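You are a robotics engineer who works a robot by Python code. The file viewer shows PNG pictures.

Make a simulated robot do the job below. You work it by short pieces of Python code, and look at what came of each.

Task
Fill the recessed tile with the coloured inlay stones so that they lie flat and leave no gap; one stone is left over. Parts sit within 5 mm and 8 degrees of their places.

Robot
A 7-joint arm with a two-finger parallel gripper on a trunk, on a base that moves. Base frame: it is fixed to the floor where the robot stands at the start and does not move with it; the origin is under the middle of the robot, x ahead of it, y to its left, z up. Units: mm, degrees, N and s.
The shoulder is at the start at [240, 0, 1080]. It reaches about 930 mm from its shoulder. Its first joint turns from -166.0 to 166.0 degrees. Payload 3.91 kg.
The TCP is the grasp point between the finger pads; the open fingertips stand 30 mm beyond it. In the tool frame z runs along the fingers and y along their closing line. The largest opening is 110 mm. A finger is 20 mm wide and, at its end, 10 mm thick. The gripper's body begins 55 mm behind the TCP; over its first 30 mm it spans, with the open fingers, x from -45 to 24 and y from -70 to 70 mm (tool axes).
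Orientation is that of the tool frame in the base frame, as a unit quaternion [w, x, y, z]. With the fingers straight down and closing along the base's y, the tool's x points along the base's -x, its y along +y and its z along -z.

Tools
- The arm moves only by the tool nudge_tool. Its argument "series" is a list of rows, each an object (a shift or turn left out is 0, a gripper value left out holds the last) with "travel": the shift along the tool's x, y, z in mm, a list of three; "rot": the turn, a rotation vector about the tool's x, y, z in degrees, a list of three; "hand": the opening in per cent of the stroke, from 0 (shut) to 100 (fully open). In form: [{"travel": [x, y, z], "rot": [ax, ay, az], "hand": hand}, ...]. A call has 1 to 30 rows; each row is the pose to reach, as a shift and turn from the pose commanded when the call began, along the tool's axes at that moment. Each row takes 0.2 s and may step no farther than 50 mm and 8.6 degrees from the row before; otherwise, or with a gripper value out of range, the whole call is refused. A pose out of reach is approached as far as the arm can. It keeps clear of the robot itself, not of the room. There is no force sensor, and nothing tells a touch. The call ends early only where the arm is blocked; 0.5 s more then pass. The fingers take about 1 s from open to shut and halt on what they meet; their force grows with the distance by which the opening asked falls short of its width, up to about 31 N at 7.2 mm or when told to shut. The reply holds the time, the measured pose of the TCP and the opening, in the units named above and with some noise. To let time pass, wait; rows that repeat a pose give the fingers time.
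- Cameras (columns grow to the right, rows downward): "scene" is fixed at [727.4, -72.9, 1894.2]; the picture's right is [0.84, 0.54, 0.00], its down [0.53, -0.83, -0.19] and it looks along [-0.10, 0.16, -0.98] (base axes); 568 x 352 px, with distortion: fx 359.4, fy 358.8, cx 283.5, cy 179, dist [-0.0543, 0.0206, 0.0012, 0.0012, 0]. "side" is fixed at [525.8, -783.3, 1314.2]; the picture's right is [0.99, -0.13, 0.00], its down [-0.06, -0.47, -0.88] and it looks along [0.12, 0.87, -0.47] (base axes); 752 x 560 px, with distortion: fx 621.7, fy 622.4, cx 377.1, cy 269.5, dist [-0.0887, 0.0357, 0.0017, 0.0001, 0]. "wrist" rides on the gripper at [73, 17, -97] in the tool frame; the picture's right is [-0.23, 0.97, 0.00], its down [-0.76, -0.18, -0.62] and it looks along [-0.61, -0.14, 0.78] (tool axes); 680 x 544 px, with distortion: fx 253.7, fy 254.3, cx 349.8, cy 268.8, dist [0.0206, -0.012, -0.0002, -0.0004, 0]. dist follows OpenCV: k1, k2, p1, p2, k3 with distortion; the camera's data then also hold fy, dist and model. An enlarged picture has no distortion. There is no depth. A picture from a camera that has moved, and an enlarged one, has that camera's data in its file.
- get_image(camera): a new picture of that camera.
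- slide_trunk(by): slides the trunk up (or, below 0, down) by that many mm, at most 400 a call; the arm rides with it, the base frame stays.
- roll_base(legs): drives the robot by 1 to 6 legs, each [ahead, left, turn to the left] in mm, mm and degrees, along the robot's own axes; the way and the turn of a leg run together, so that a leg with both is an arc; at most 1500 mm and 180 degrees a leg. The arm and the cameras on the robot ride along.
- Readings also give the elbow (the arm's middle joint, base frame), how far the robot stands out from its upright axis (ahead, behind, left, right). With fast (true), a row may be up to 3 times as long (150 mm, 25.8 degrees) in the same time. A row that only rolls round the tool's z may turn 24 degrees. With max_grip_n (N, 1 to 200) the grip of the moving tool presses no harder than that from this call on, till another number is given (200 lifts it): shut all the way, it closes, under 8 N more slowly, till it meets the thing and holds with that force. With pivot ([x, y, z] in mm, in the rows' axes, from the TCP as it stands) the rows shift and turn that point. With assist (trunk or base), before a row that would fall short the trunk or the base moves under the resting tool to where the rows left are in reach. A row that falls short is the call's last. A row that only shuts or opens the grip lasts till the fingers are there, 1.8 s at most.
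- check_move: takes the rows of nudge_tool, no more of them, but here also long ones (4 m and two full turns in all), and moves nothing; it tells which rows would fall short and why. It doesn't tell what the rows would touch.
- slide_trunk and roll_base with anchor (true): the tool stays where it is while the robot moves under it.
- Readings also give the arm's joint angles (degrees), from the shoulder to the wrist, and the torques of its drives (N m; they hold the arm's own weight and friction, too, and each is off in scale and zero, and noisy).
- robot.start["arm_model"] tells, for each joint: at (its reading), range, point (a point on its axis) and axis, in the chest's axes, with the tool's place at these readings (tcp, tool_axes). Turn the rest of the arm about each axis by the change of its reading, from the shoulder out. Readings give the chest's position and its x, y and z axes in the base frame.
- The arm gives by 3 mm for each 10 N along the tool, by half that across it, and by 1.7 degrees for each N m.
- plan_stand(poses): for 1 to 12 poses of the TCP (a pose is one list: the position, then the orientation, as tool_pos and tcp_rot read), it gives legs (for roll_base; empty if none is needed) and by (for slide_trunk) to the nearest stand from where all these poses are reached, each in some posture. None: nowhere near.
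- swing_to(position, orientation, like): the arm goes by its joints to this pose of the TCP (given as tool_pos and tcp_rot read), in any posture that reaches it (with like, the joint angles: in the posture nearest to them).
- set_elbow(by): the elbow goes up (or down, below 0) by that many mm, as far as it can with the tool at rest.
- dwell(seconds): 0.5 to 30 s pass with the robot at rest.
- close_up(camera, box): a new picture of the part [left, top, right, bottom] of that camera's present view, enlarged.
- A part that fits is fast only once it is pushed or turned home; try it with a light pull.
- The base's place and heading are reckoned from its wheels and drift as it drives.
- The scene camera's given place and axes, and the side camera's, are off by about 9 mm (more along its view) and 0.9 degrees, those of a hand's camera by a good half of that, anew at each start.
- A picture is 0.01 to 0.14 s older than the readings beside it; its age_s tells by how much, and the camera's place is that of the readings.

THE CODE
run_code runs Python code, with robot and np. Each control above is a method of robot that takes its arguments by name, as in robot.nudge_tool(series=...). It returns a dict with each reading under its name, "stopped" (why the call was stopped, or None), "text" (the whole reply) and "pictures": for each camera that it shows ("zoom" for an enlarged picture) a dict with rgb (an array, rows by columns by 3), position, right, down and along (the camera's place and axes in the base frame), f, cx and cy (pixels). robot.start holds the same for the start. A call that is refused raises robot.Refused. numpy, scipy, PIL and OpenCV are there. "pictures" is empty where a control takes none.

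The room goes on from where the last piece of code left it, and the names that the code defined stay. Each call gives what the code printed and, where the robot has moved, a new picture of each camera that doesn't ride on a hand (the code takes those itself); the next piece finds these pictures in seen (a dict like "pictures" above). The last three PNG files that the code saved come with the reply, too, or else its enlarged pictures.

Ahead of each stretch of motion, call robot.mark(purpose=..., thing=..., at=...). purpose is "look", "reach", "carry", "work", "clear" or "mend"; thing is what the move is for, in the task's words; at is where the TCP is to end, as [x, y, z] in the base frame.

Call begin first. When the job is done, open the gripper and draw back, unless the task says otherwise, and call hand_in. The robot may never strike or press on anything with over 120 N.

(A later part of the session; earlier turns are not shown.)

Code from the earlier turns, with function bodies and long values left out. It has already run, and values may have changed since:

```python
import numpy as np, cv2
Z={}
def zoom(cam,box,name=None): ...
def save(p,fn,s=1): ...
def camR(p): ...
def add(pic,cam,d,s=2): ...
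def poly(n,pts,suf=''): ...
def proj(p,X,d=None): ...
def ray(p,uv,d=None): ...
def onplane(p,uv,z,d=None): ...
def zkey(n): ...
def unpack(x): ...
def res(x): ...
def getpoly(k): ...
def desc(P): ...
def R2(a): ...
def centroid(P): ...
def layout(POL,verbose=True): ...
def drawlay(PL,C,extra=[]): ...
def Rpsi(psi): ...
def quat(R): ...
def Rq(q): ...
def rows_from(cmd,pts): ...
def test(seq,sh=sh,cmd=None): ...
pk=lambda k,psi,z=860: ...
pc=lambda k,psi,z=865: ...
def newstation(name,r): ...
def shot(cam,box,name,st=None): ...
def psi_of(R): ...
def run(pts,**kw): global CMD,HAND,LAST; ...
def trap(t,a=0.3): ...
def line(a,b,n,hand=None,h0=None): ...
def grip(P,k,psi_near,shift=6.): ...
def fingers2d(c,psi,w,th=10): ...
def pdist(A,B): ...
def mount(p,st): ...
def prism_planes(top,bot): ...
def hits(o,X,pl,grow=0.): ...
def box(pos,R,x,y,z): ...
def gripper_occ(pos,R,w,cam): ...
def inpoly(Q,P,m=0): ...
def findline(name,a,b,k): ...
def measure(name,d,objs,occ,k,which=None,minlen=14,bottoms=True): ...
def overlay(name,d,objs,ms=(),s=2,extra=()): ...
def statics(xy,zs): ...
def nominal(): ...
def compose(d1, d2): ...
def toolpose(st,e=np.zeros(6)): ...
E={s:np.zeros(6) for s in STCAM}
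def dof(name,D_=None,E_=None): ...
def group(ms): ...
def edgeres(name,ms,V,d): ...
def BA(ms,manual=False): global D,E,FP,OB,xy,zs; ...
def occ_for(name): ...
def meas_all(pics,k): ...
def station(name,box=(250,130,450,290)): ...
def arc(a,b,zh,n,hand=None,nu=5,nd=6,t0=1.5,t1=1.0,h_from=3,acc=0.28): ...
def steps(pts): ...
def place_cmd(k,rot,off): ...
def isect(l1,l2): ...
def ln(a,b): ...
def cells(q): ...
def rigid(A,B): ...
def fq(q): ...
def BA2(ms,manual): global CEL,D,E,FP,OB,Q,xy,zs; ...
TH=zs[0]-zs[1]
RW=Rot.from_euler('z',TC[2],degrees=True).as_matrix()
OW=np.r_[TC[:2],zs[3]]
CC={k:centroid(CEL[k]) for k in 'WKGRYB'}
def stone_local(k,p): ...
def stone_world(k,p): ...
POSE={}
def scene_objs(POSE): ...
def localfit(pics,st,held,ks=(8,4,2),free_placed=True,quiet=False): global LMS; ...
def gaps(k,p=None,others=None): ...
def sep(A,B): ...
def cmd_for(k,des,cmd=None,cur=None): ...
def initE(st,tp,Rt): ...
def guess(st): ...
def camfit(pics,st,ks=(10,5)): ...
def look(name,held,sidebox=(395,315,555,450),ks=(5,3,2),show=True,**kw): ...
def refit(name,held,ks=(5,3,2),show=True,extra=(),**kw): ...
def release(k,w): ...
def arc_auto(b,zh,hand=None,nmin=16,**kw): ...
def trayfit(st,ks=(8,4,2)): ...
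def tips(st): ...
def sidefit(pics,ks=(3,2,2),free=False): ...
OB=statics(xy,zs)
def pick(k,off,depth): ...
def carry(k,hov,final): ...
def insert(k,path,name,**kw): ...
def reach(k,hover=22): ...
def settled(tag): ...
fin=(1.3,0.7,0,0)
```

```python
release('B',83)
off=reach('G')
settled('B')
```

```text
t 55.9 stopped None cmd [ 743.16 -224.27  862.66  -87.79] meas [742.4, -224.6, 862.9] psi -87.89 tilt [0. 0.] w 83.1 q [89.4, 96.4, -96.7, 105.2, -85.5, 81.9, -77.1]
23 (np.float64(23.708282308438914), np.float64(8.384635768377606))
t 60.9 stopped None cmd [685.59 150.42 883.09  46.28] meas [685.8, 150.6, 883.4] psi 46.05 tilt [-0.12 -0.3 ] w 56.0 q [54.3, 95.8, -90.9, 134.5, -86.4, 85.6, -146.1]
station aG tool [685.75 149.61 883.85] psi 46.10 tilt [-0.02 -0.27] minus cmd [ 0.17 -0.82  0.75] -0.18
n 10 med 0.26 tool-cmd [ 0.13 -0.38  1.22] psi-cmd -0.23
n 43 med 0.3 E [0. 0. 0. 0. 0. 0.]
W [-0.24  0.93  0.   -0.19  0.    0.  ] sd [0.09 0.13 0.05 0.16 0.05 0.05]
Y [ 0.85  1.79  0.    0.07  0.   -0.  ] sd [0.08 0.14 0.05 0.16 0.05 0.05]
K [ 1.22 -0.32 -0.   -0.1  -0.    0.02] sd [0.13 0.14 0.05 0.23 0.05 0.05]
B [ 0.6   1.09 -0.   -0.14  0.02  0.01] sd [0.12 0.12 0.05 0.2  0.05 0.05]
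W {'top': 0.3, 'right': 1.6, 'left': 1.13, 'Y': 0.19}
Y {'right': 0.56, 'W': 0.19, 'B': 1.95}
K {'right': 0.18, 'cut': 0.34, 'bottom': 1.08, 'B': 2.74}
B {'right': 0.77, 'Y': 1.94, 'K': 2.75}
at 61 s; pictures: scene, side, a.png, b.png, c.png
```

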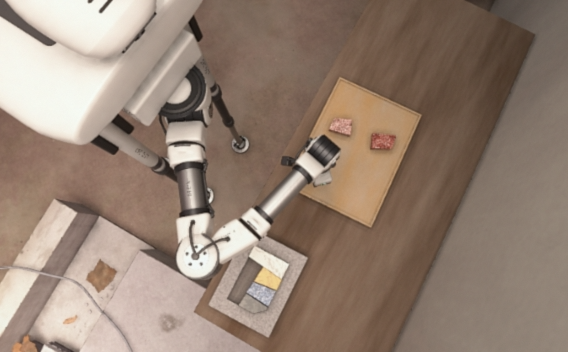

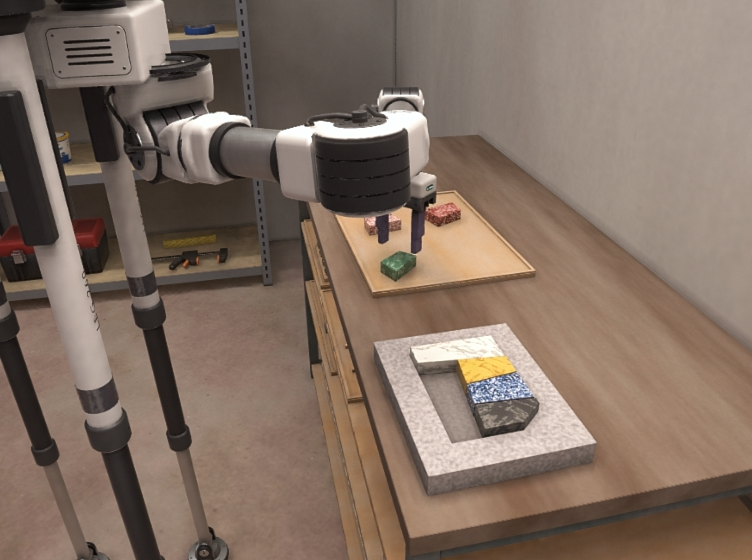

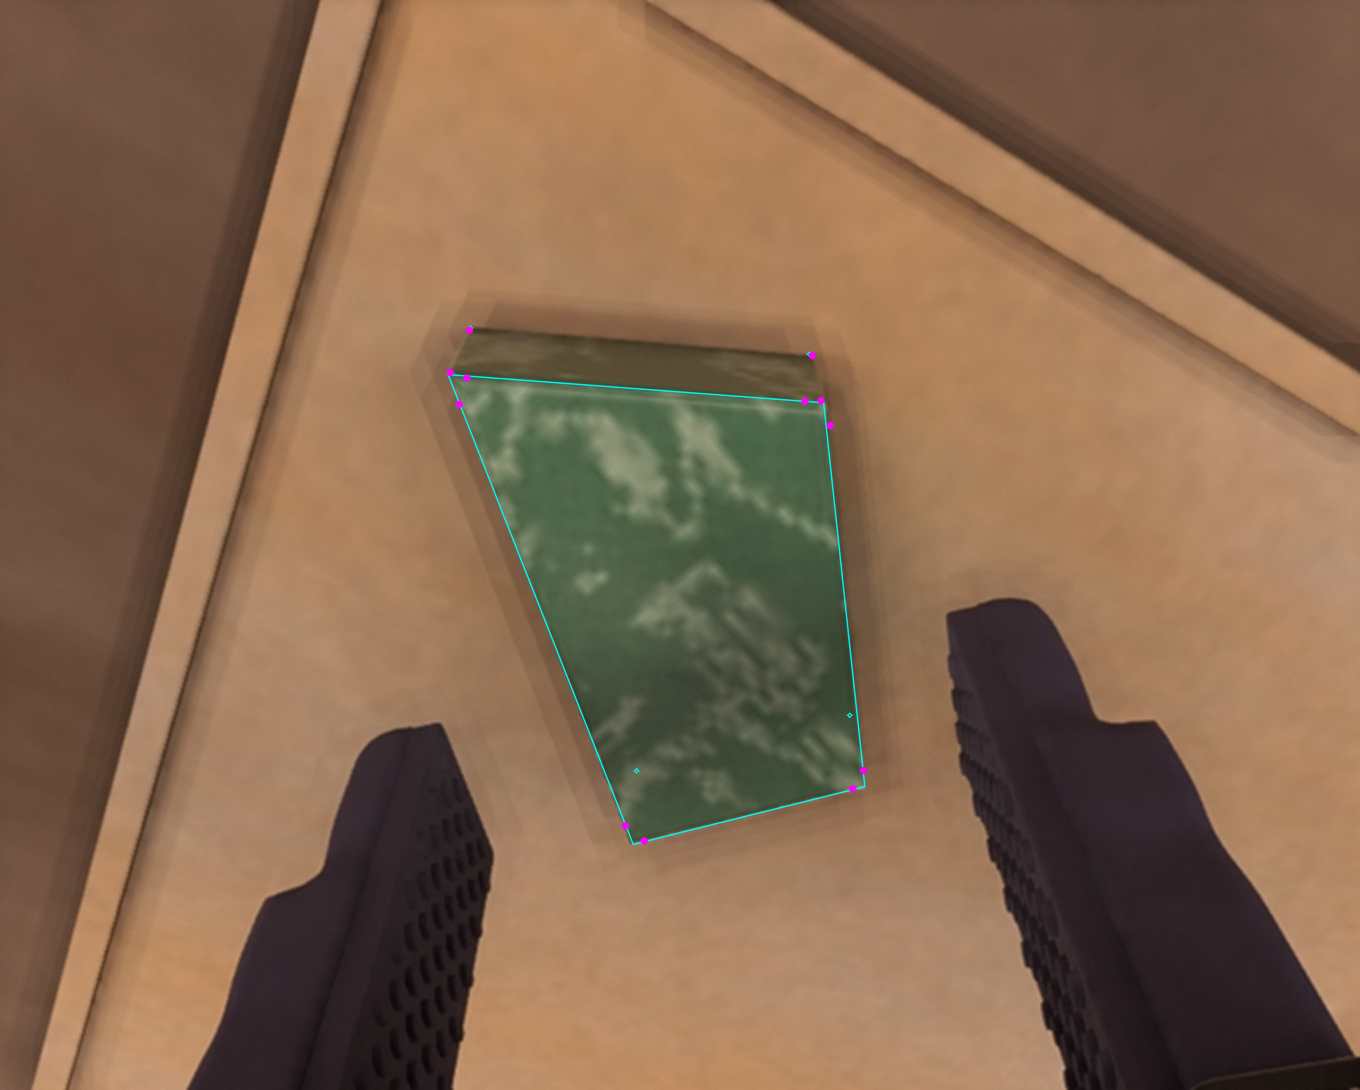

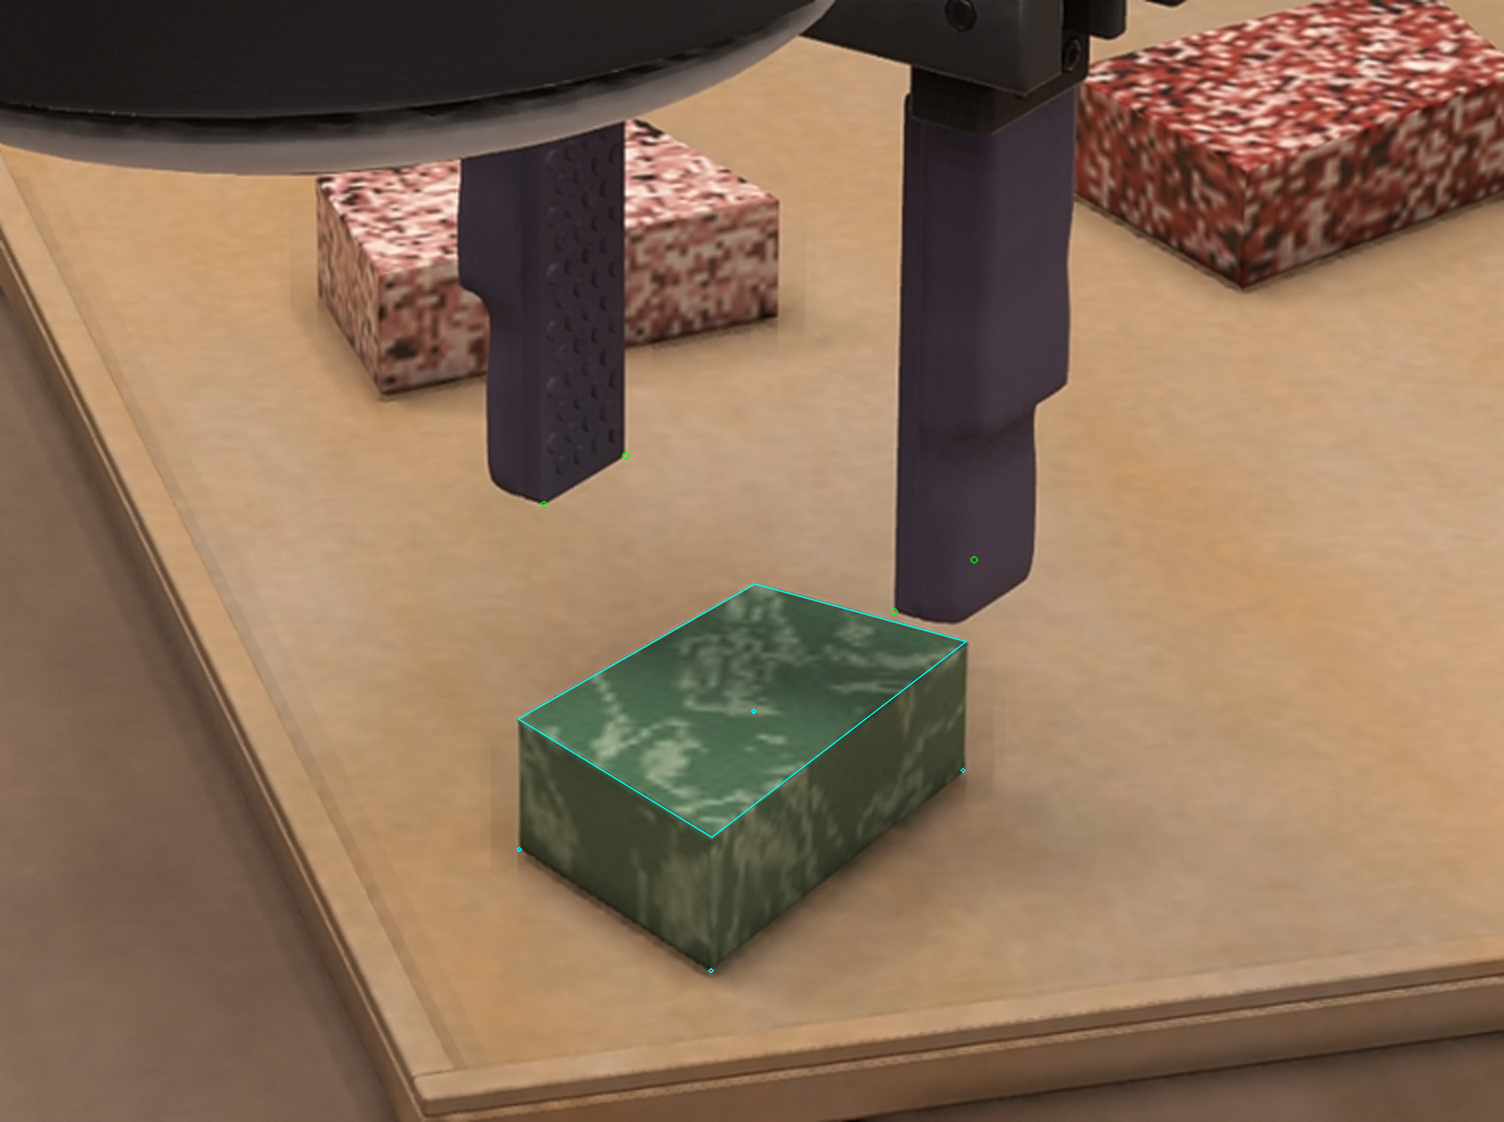

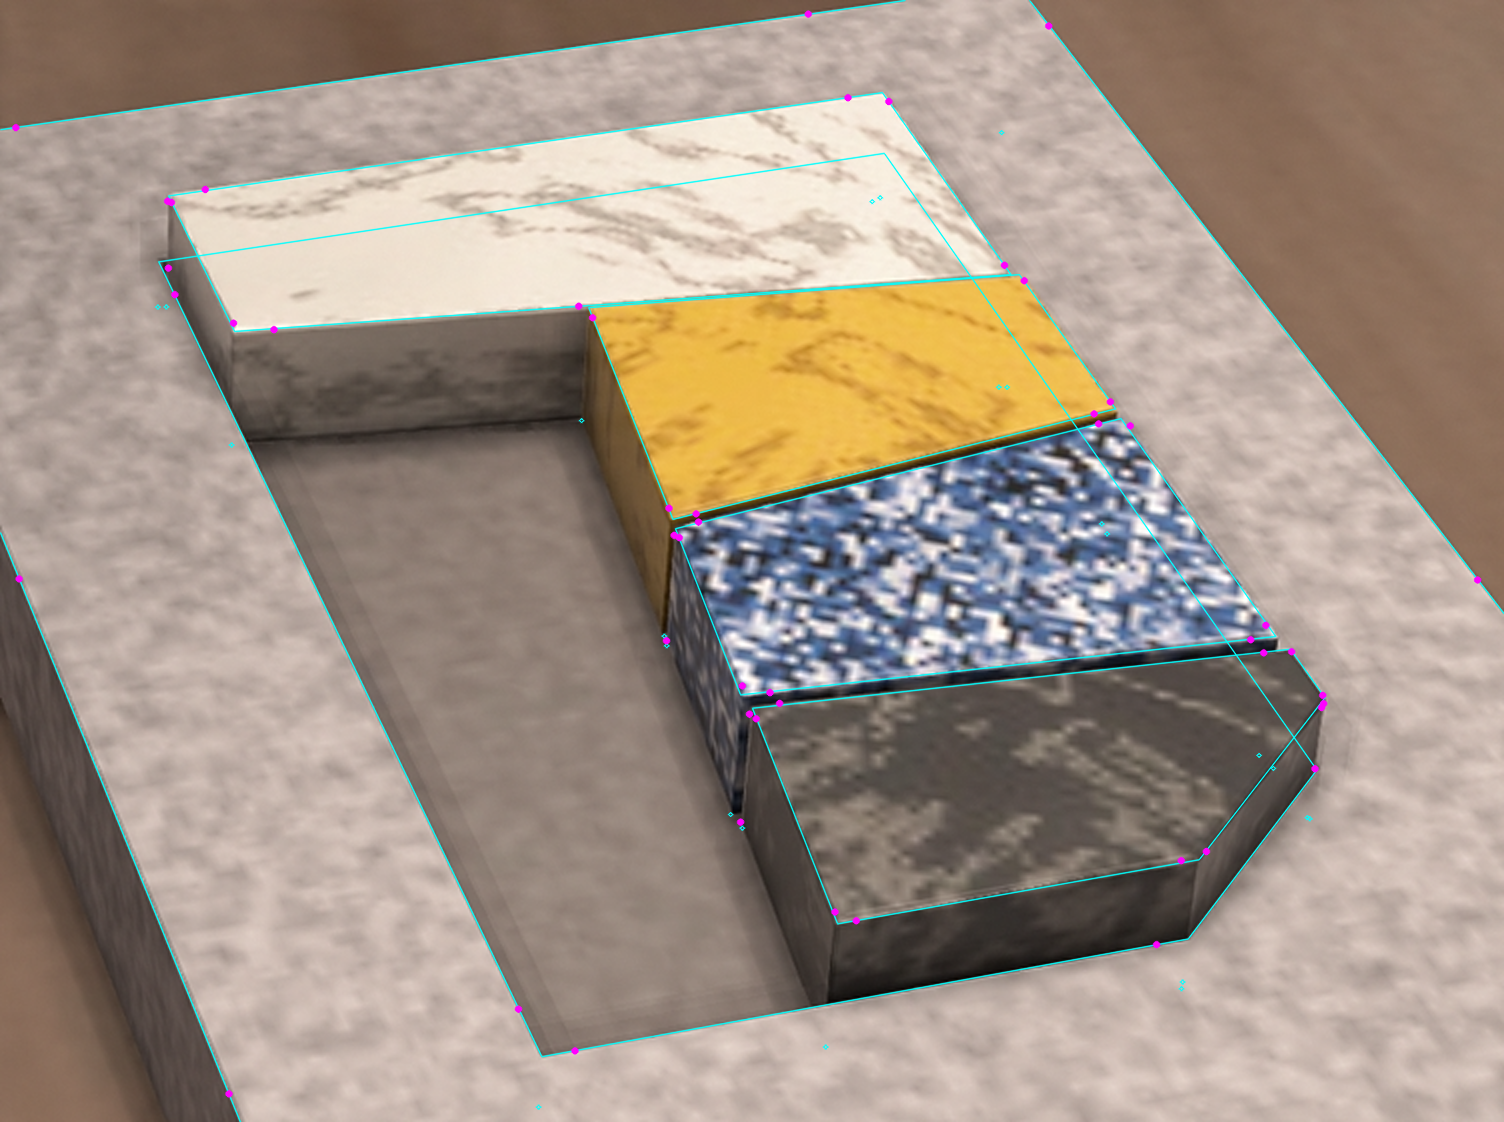

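```python
pick('G',[0.1,-0.4,1.1],5.4)
save(overlay('sdgG',dof('sdgG'),{'G':OB['G']}),'c.png')
carry('G',np.array([0,2,24.5,0.]),6.5)
look('hG','G',sidebox=(395,340,545,452),ks=(8,4,2))
```

```text
t 63.2 stopped None cmd [685.49 150.82 854.59  46.28] meas [685.6, 149.8, 855.5] psi 46.05 tilt [-0.02 -0.26] w 38.0 q [54.0, 93.8, -94.7, 134.5, -90.5, 84.2, -145.7]
expected width 38.4
station gG tool [682.94 150.13 856.33] psi 46.08 tilt [-0.04 -0.13] minus cmd [-2.55 -0.69  1.74] -0.20
23 (np.float64(25.91386402558231), np.float64(8.366434715099949))
t 68.1 stopped None cmd [ 686.42 -263.54  890.68  -87.5 ] meas [686.1, -263.7, 891.7] psi -87.41 tilt [-0.16 -0.  ] w 38.0 q [99.5, 98.3, -93.1, 108.8, -83.1, 84.4, -83.8]
station hG tool [ 686.19 -264.01  890.96] psi -87.45 tilt [ 0.09 -0.01] minus cmd [-0.24 -0.47  0.28] 0.05
n 70 med 0.26 E [ 0.53 -0.46 -1.31 -0.06  0.06 -0.12]
W [-0.24  1.08 -0.   -0.24  0.    0.  ] sd [0.32 0.27 0.05 0.34 0.05 0.05]
Y [ 0.99  2.07  0.01 -0.06 -0.   -0.  ] sd [0.12 0.13 0.05 0.22 0.05 0.05]
K [ 1.38 -0.27 -0.01  0.01 -0.    0.03] sd [0.12 0.1  0.05 0.17 0.05 0.06]
B [ 0.77  1.18  0.    0.13 -0.    0.  ] sd [0.12 0.11 0.05 0.16 0.05 0.05]
G [ 0.68  2.49 25.2   0.59 -0.36 -0.03] sd [0.08 0.12 0.11 0.15 0.21 0.33]
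tool-cmd [0.6  0.47 1.09] psi-cmd 0.18 tip z over floor 40.02
W {'top': 0.1, 'right': 1.57, 'left': 1.13, 'Y': 0.06}
Y {'right': 0.41, 'W': 0.06, 'B': 2.16}
K {'right': 0.05, 'cut': 0.33, 'bottom': 1.14, 'B': 2.73, 'G': 2.11}
B {'right': 0.6, 'Y': 2.16, 'K': 2.72, 'G': 1.81}
G {'bottom': 3.61, 'left': 1.73, 'K': 2.09, 'B': 1.79}
at 68 s; pictures: scene, side, c.png, a.png, b.png
```

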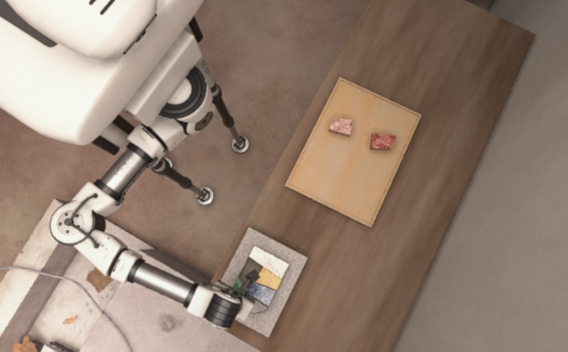

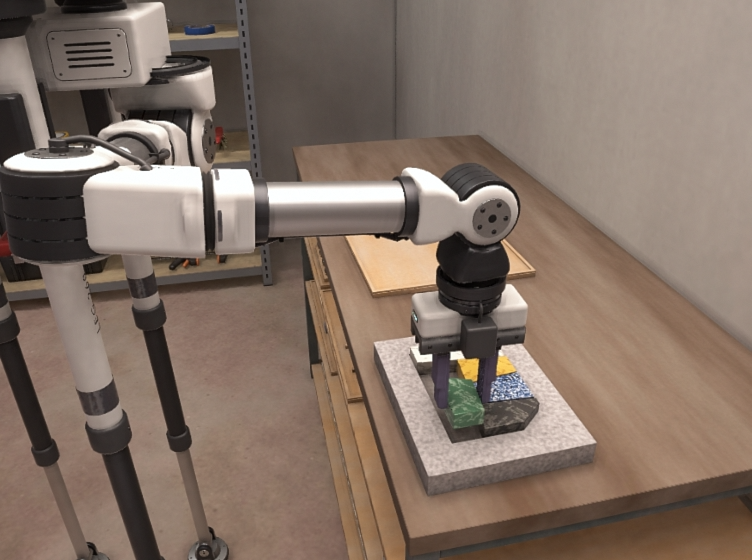

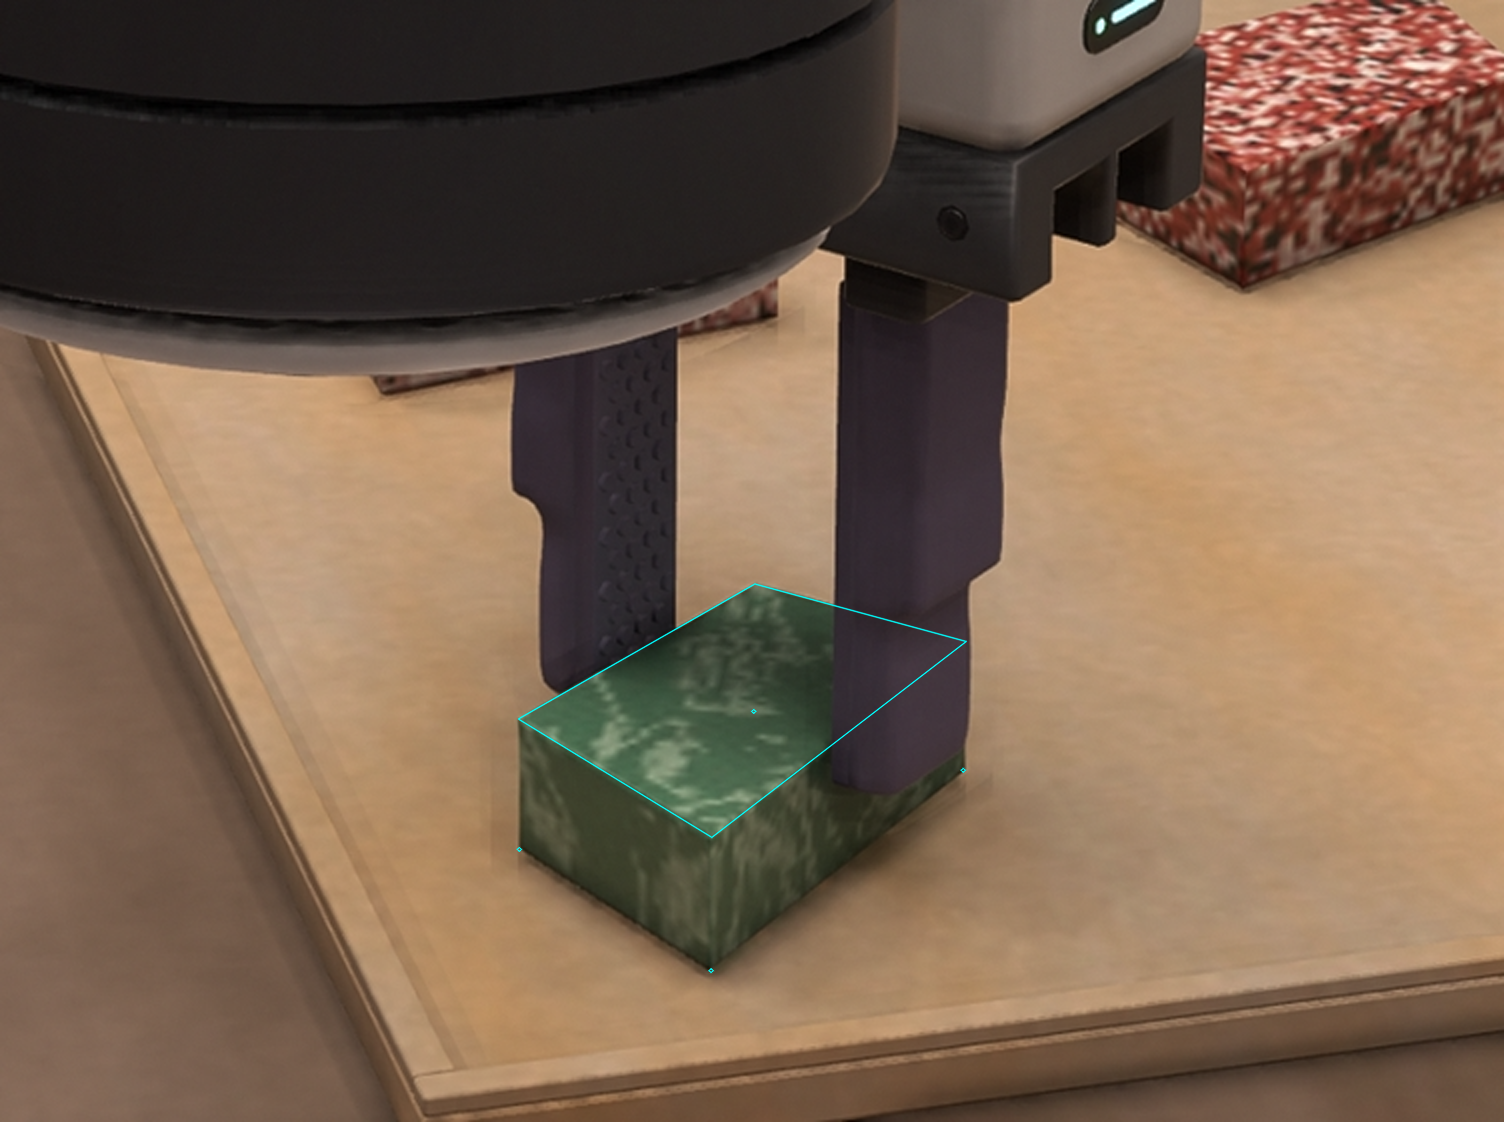

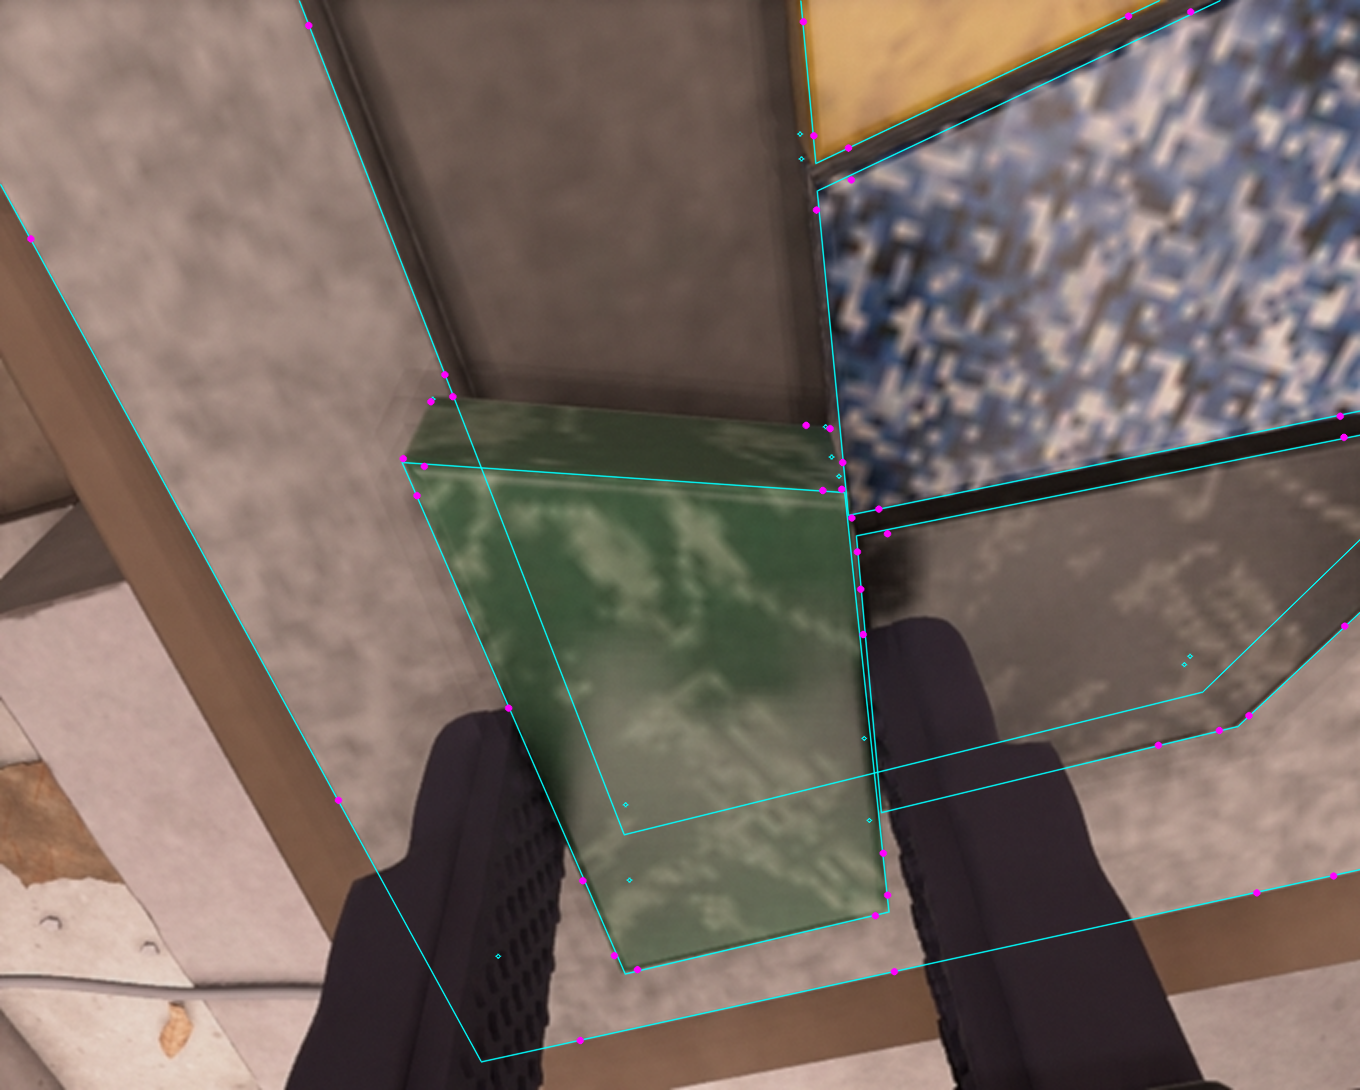

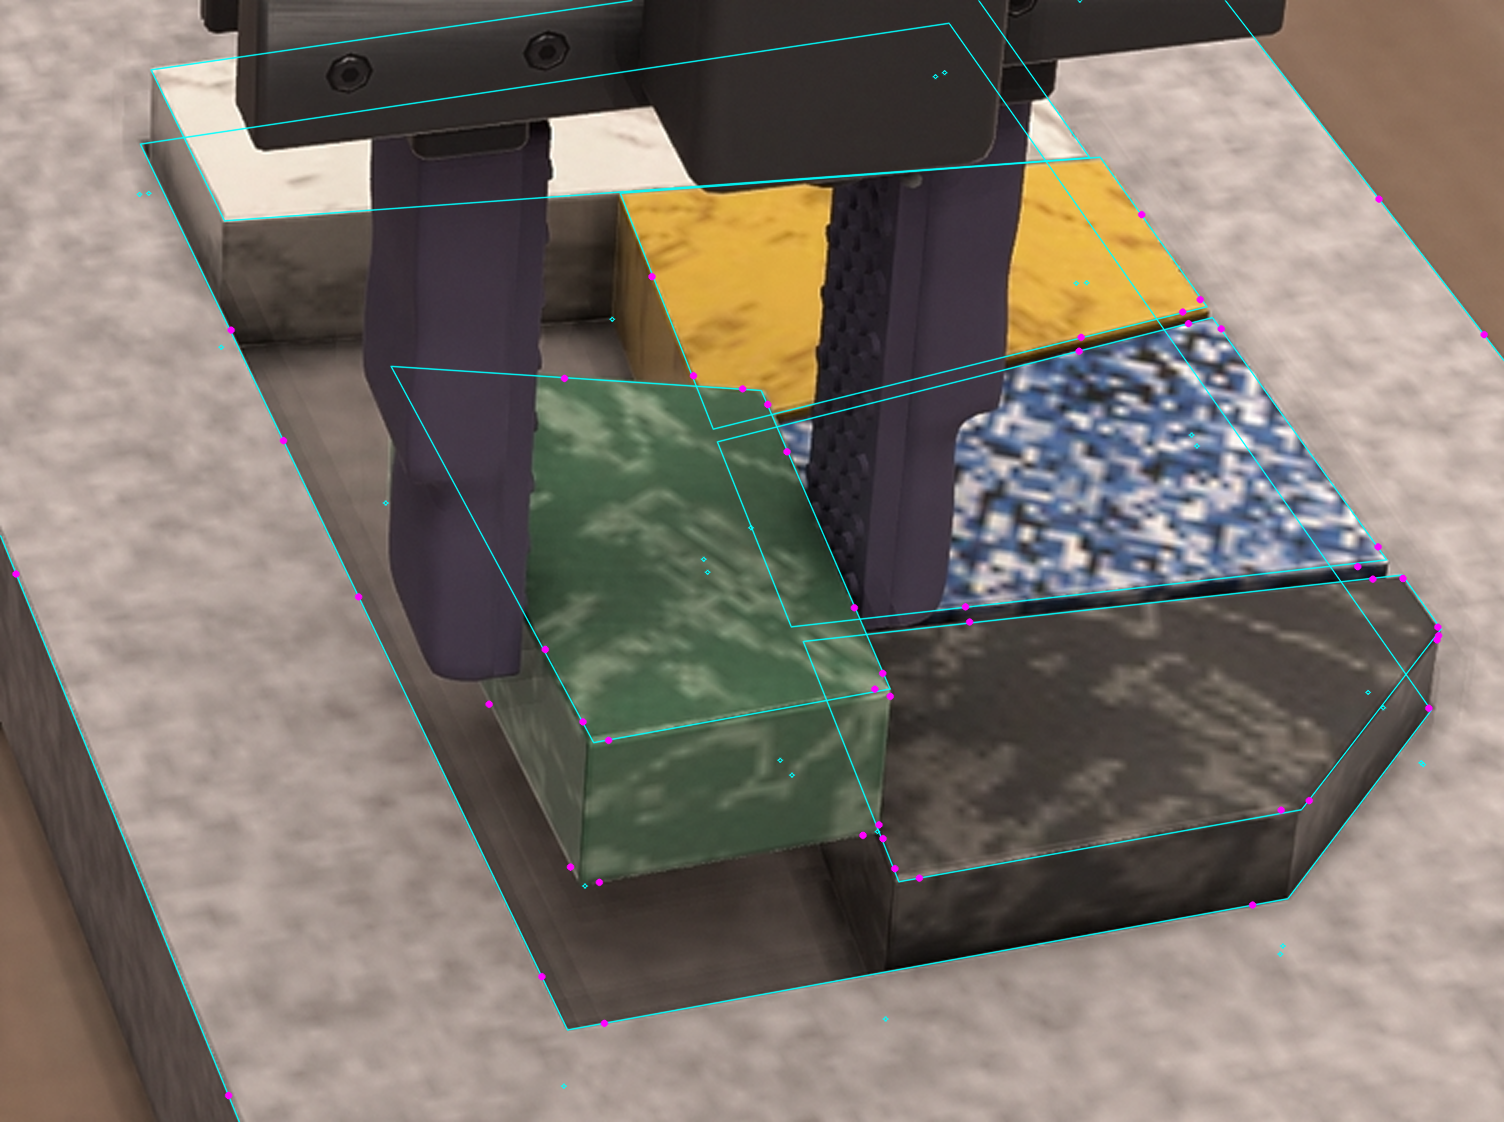

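```python
fin=(-0.5,-1.1,6.2,0)
insert('G',[(0.3,2.2,23.5,0.2),(0,1.9,19.5,0),(0,1.5,14.5,0),(0,1.2,10,0),(0,0.8,7.3,0),(-0.2,0,6.5,0),(-0.4,-0.8,6.3,0),fin],'iG',sidebox=(395,345,545,457))
```

```text
t 69.9 stopped None cmd [ 685.56 -267.24  871.68  -88.09] meas [685.6, -267.1, 870.9] psi -87.89 tilt [0. 0.] w 38.0 q [99.6, 97.0, -95.1, 108.5, -84.9, 83.0, -83.8]
station iG tool [ 685.12 -267.32  871.17] psi -87.76 tilt [0.12 0.05] minus cmd [-0.43 -0.09 -0.51] 0.33
n 62 med 0.31 E [ 0.32  0.2  -1.37 -0.04 -0.05  0.19]
W [-1.42  1.19  0.   -0.37 -0.    0.  ] sd [1.1  0.52 0.05 0.63 0.05 0.05]
Y [ 1.07  1.85 -0.   -0.61  0.    0.  ] sd [0.21 0.17 0.05 0.24 0.05 0.05]
K [ 1.38 -0.34 -0.01  0.14 -0.    0.03] sd [0.11 0.1  0.05 0.19 0.05 0.06]
B [ 0.84  1.2   0.01  0.24 -0.   -0.  ] sd [0.09 0.14 0.05 0.2  0.05 0.05]
G [-0.27 -1.11  5.82 -0.88  0.2   0.05] sd [0.11 0.13 0.12 0.2  0.23 0.4 ]
tool-cmd [-0.1   0.48  0.75] psi-cmd 0.15 tip z over floor 20.67
W {'top': -0.15, 'right': 2.71, 'left': -0.08, 'Y': 0.16}
Y {'right': 0.18, 'W': 0.16, 'B': 1.53}
K {'right': 0.06, 'cut': 0.27, 'bottom': 1.0, 'B': 2.82, 'G': 2.72}
B {'right': 0.49, 'Y': 1.53, 'K': 2.81, 'G': 1.94}
G {'bottom': 0.14, 'left': 0.66, 'K': 2.75, 'B': 1.96}
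at 70 s; pictures: scene, side, a.png, b.png
```

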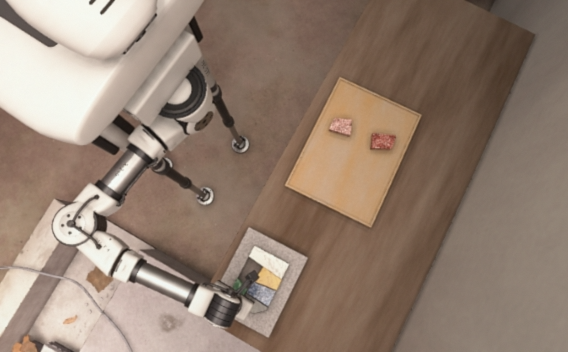

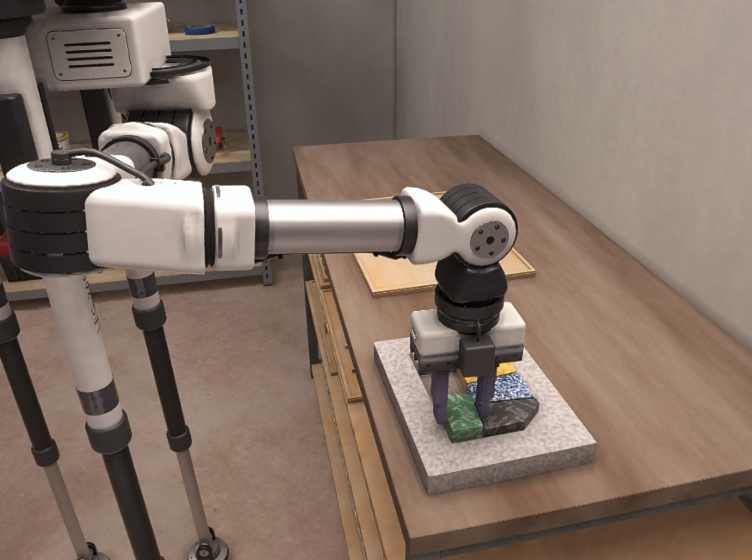

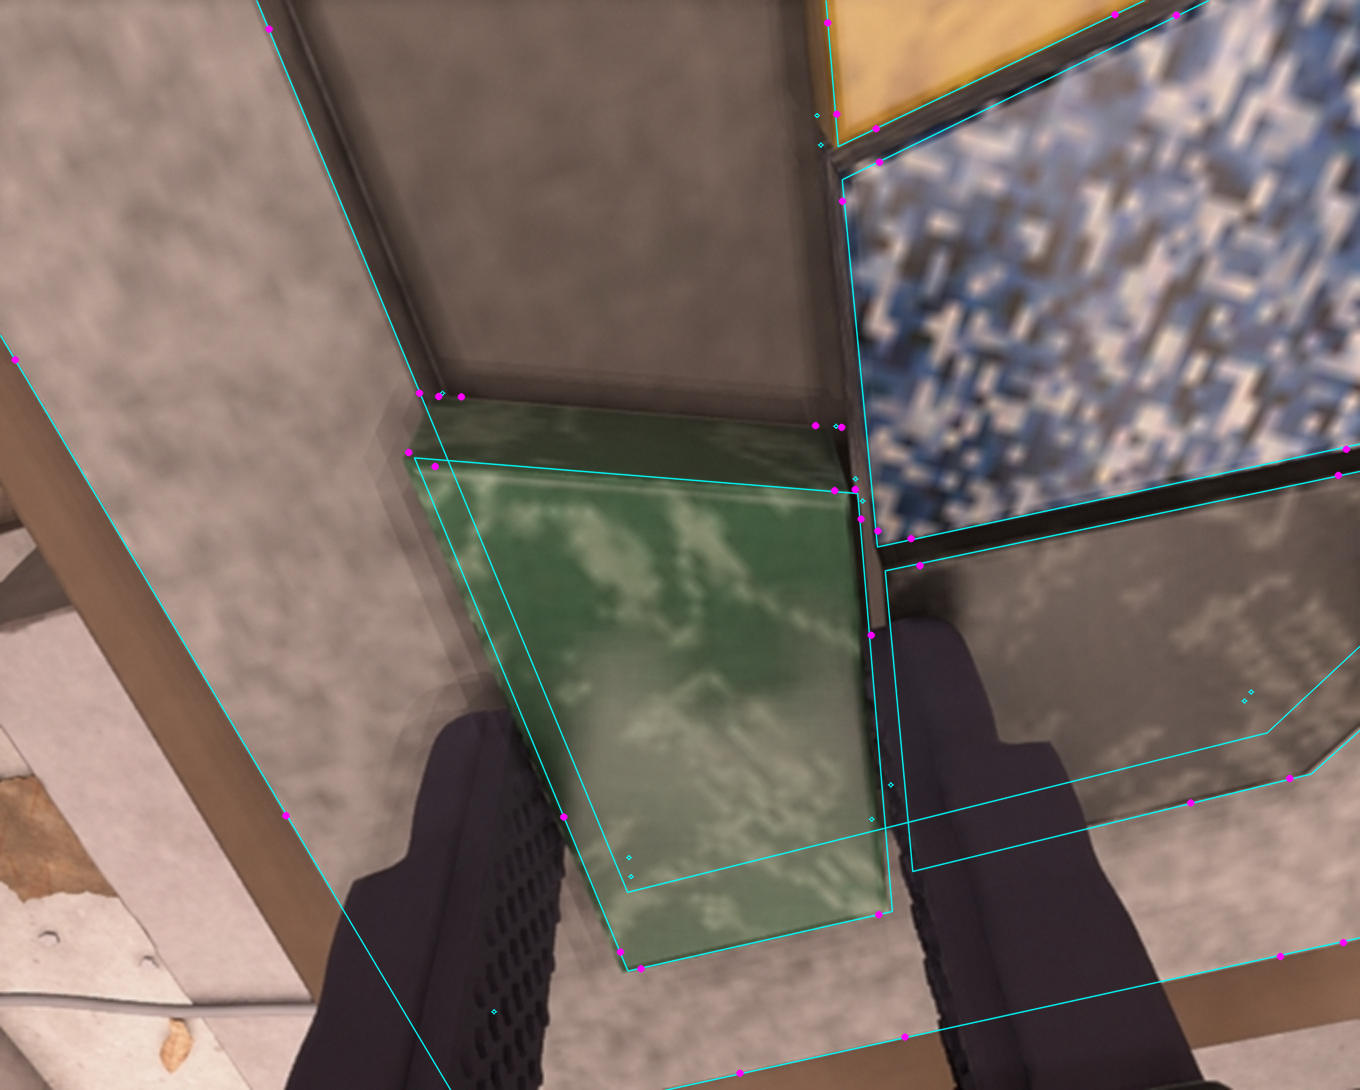

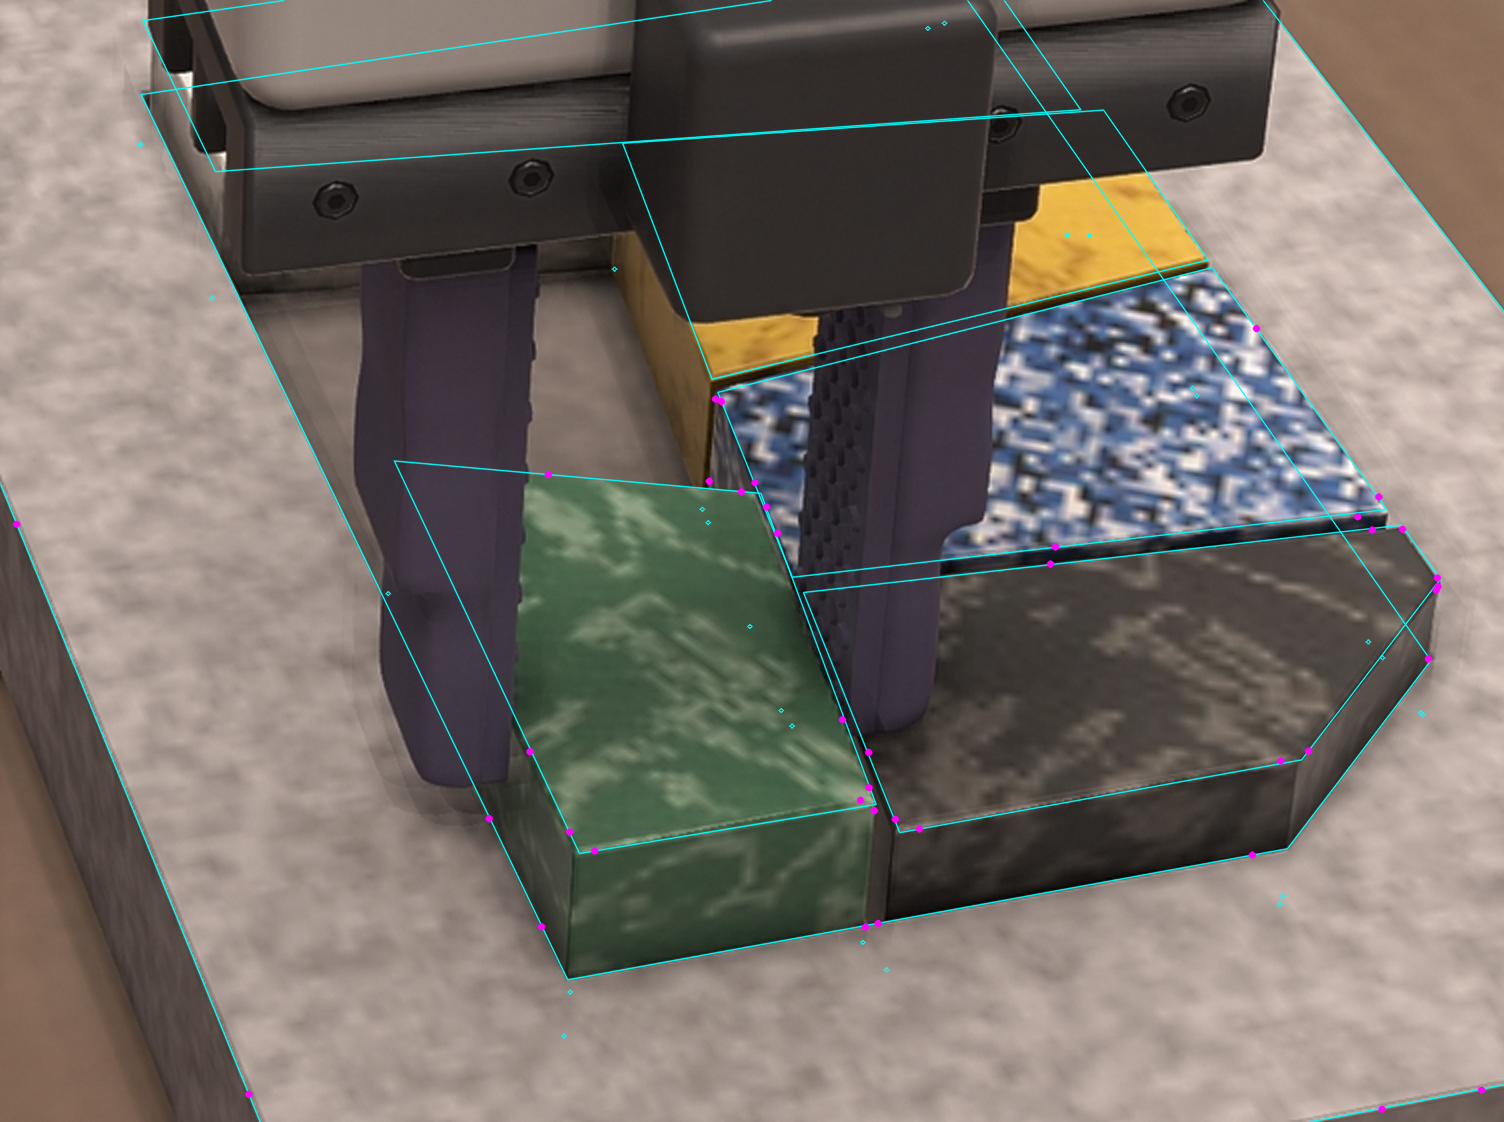

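```python
def via_hand(k,pose0,st0,st1):
    t0,R0=toolpose(st0,E[st0]); t1,R1=toolpose(st1,E[st1])
    top=stone_world(k,pose0)[0]; new=(top-t0)@R0@R1.T+t1; loc=(new-OW)@RW
    T=rigid(CEL[k]-CC[k],loc[:,:2])
    return np.r_[T[:2]-CC[k],loc[:,2].mean()-TH,T[2],pose0[4:]]
pG=via_hand('G',np.array([0.68,2.49,25.2,0.59,-0.36,-0.03]),'hG','iG'); print(pG,gaps('G',pG))
POSE['G']=pG; POSE['W']=np.array([-.24,.95,0,-.22,0,0]); POSE['Y']=np.array([.9,1.85,0,0,0,0])
localfit(['wiG','wiG2','sdiG'],'iG','G',ks=(2,1.5)); print(gaps('G'))
a=Z['whG']['rgb'].astype(int); b=Z['wiG']['rgb'].astype(int)
save(np.uint8(np.dstack([a[...,1],b[...,1],b[...,1]]))[180:520,160:500],'a.png',3)
```

```text
[-1.14 -1.    5.87 -0.03 -0.36 -0.03] {'bottom': 0.29, 'left': 0.28, 'K': 3.77, 'B': 3.14}
n 63 med 0.24 E [ 0.52  0.2  -1.43 -0.07 -0.03  0.06]
W [-1.13  1.22  0.   -0.16 -0.    0.  ] sd [1.19 0.53 0.05 0.63 0.05 0.05]
Y [ 1.09  1.93 -0.   -0.39  0.    0.  ] sd [0.19 0.19 0.05 0.24 0.05 0.05]
K [ 1.4  -0.31 -0.01  0.14 -0.    0.03] sd [0.12 0.11 0.05 0.2  0.05 0.07]
B [ 0.87  1.27 -0.    0.45  0.   -0.01] sd [0.1  0.16 0.05 0.2  0.05 0.05]
G [-0.87 -0.97  6.11  0.18 -0.08 -0.59] sd [0.09 0.12 0.13 0.18 0.21 0.33]
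{'bottom': 0.37, 'left': 0.64, 'K': 3.35, 'B': 2.85}
at 70 s; pictures: a.png
```

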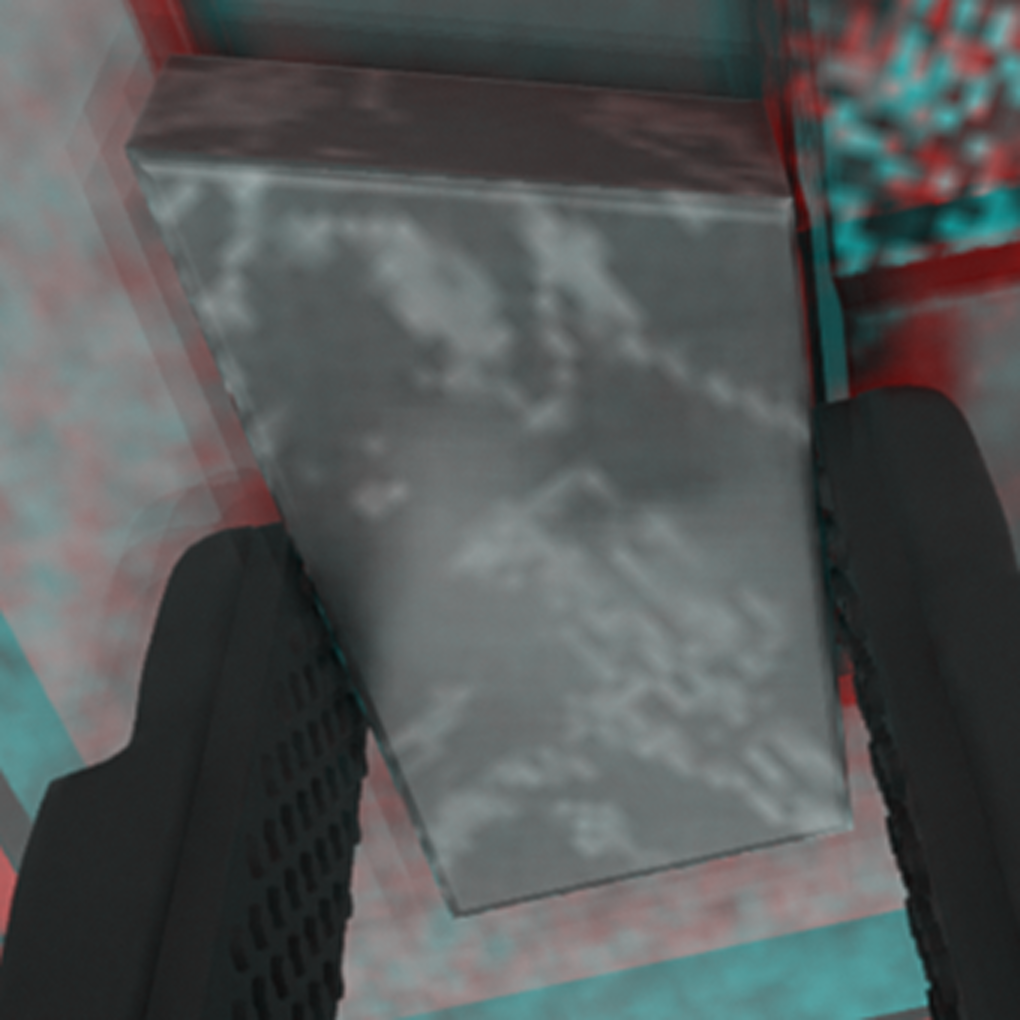

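```python
release('G',47)
shot('side',(395,345,545,457),'sdrG','iG')
POSE['W']=np.array([-.24,.95,0,-.22,0,0]); POSE['Y']=np.array([.9,1.85,0,0,0,0]); POSE['G']=np.array([-1,-1,0,0,0,0.])
save(overlay('sdrG',dof('sdrG'),{'G':stone_world('G',POSE['G'])}),'c.png')
```

```text
t 70.7 stopped None cmd [ 685.56 -267.24  871.68  -88.09] meas [685.5, -267.2, 870.9] psi -87.89 tilt [0. 0.] w 46.9 q [99.6, 97.0, -95.0, 108.5, -85.0, 83.0, -83.8]
at 71 s; pictures: scene, side, c.png
```

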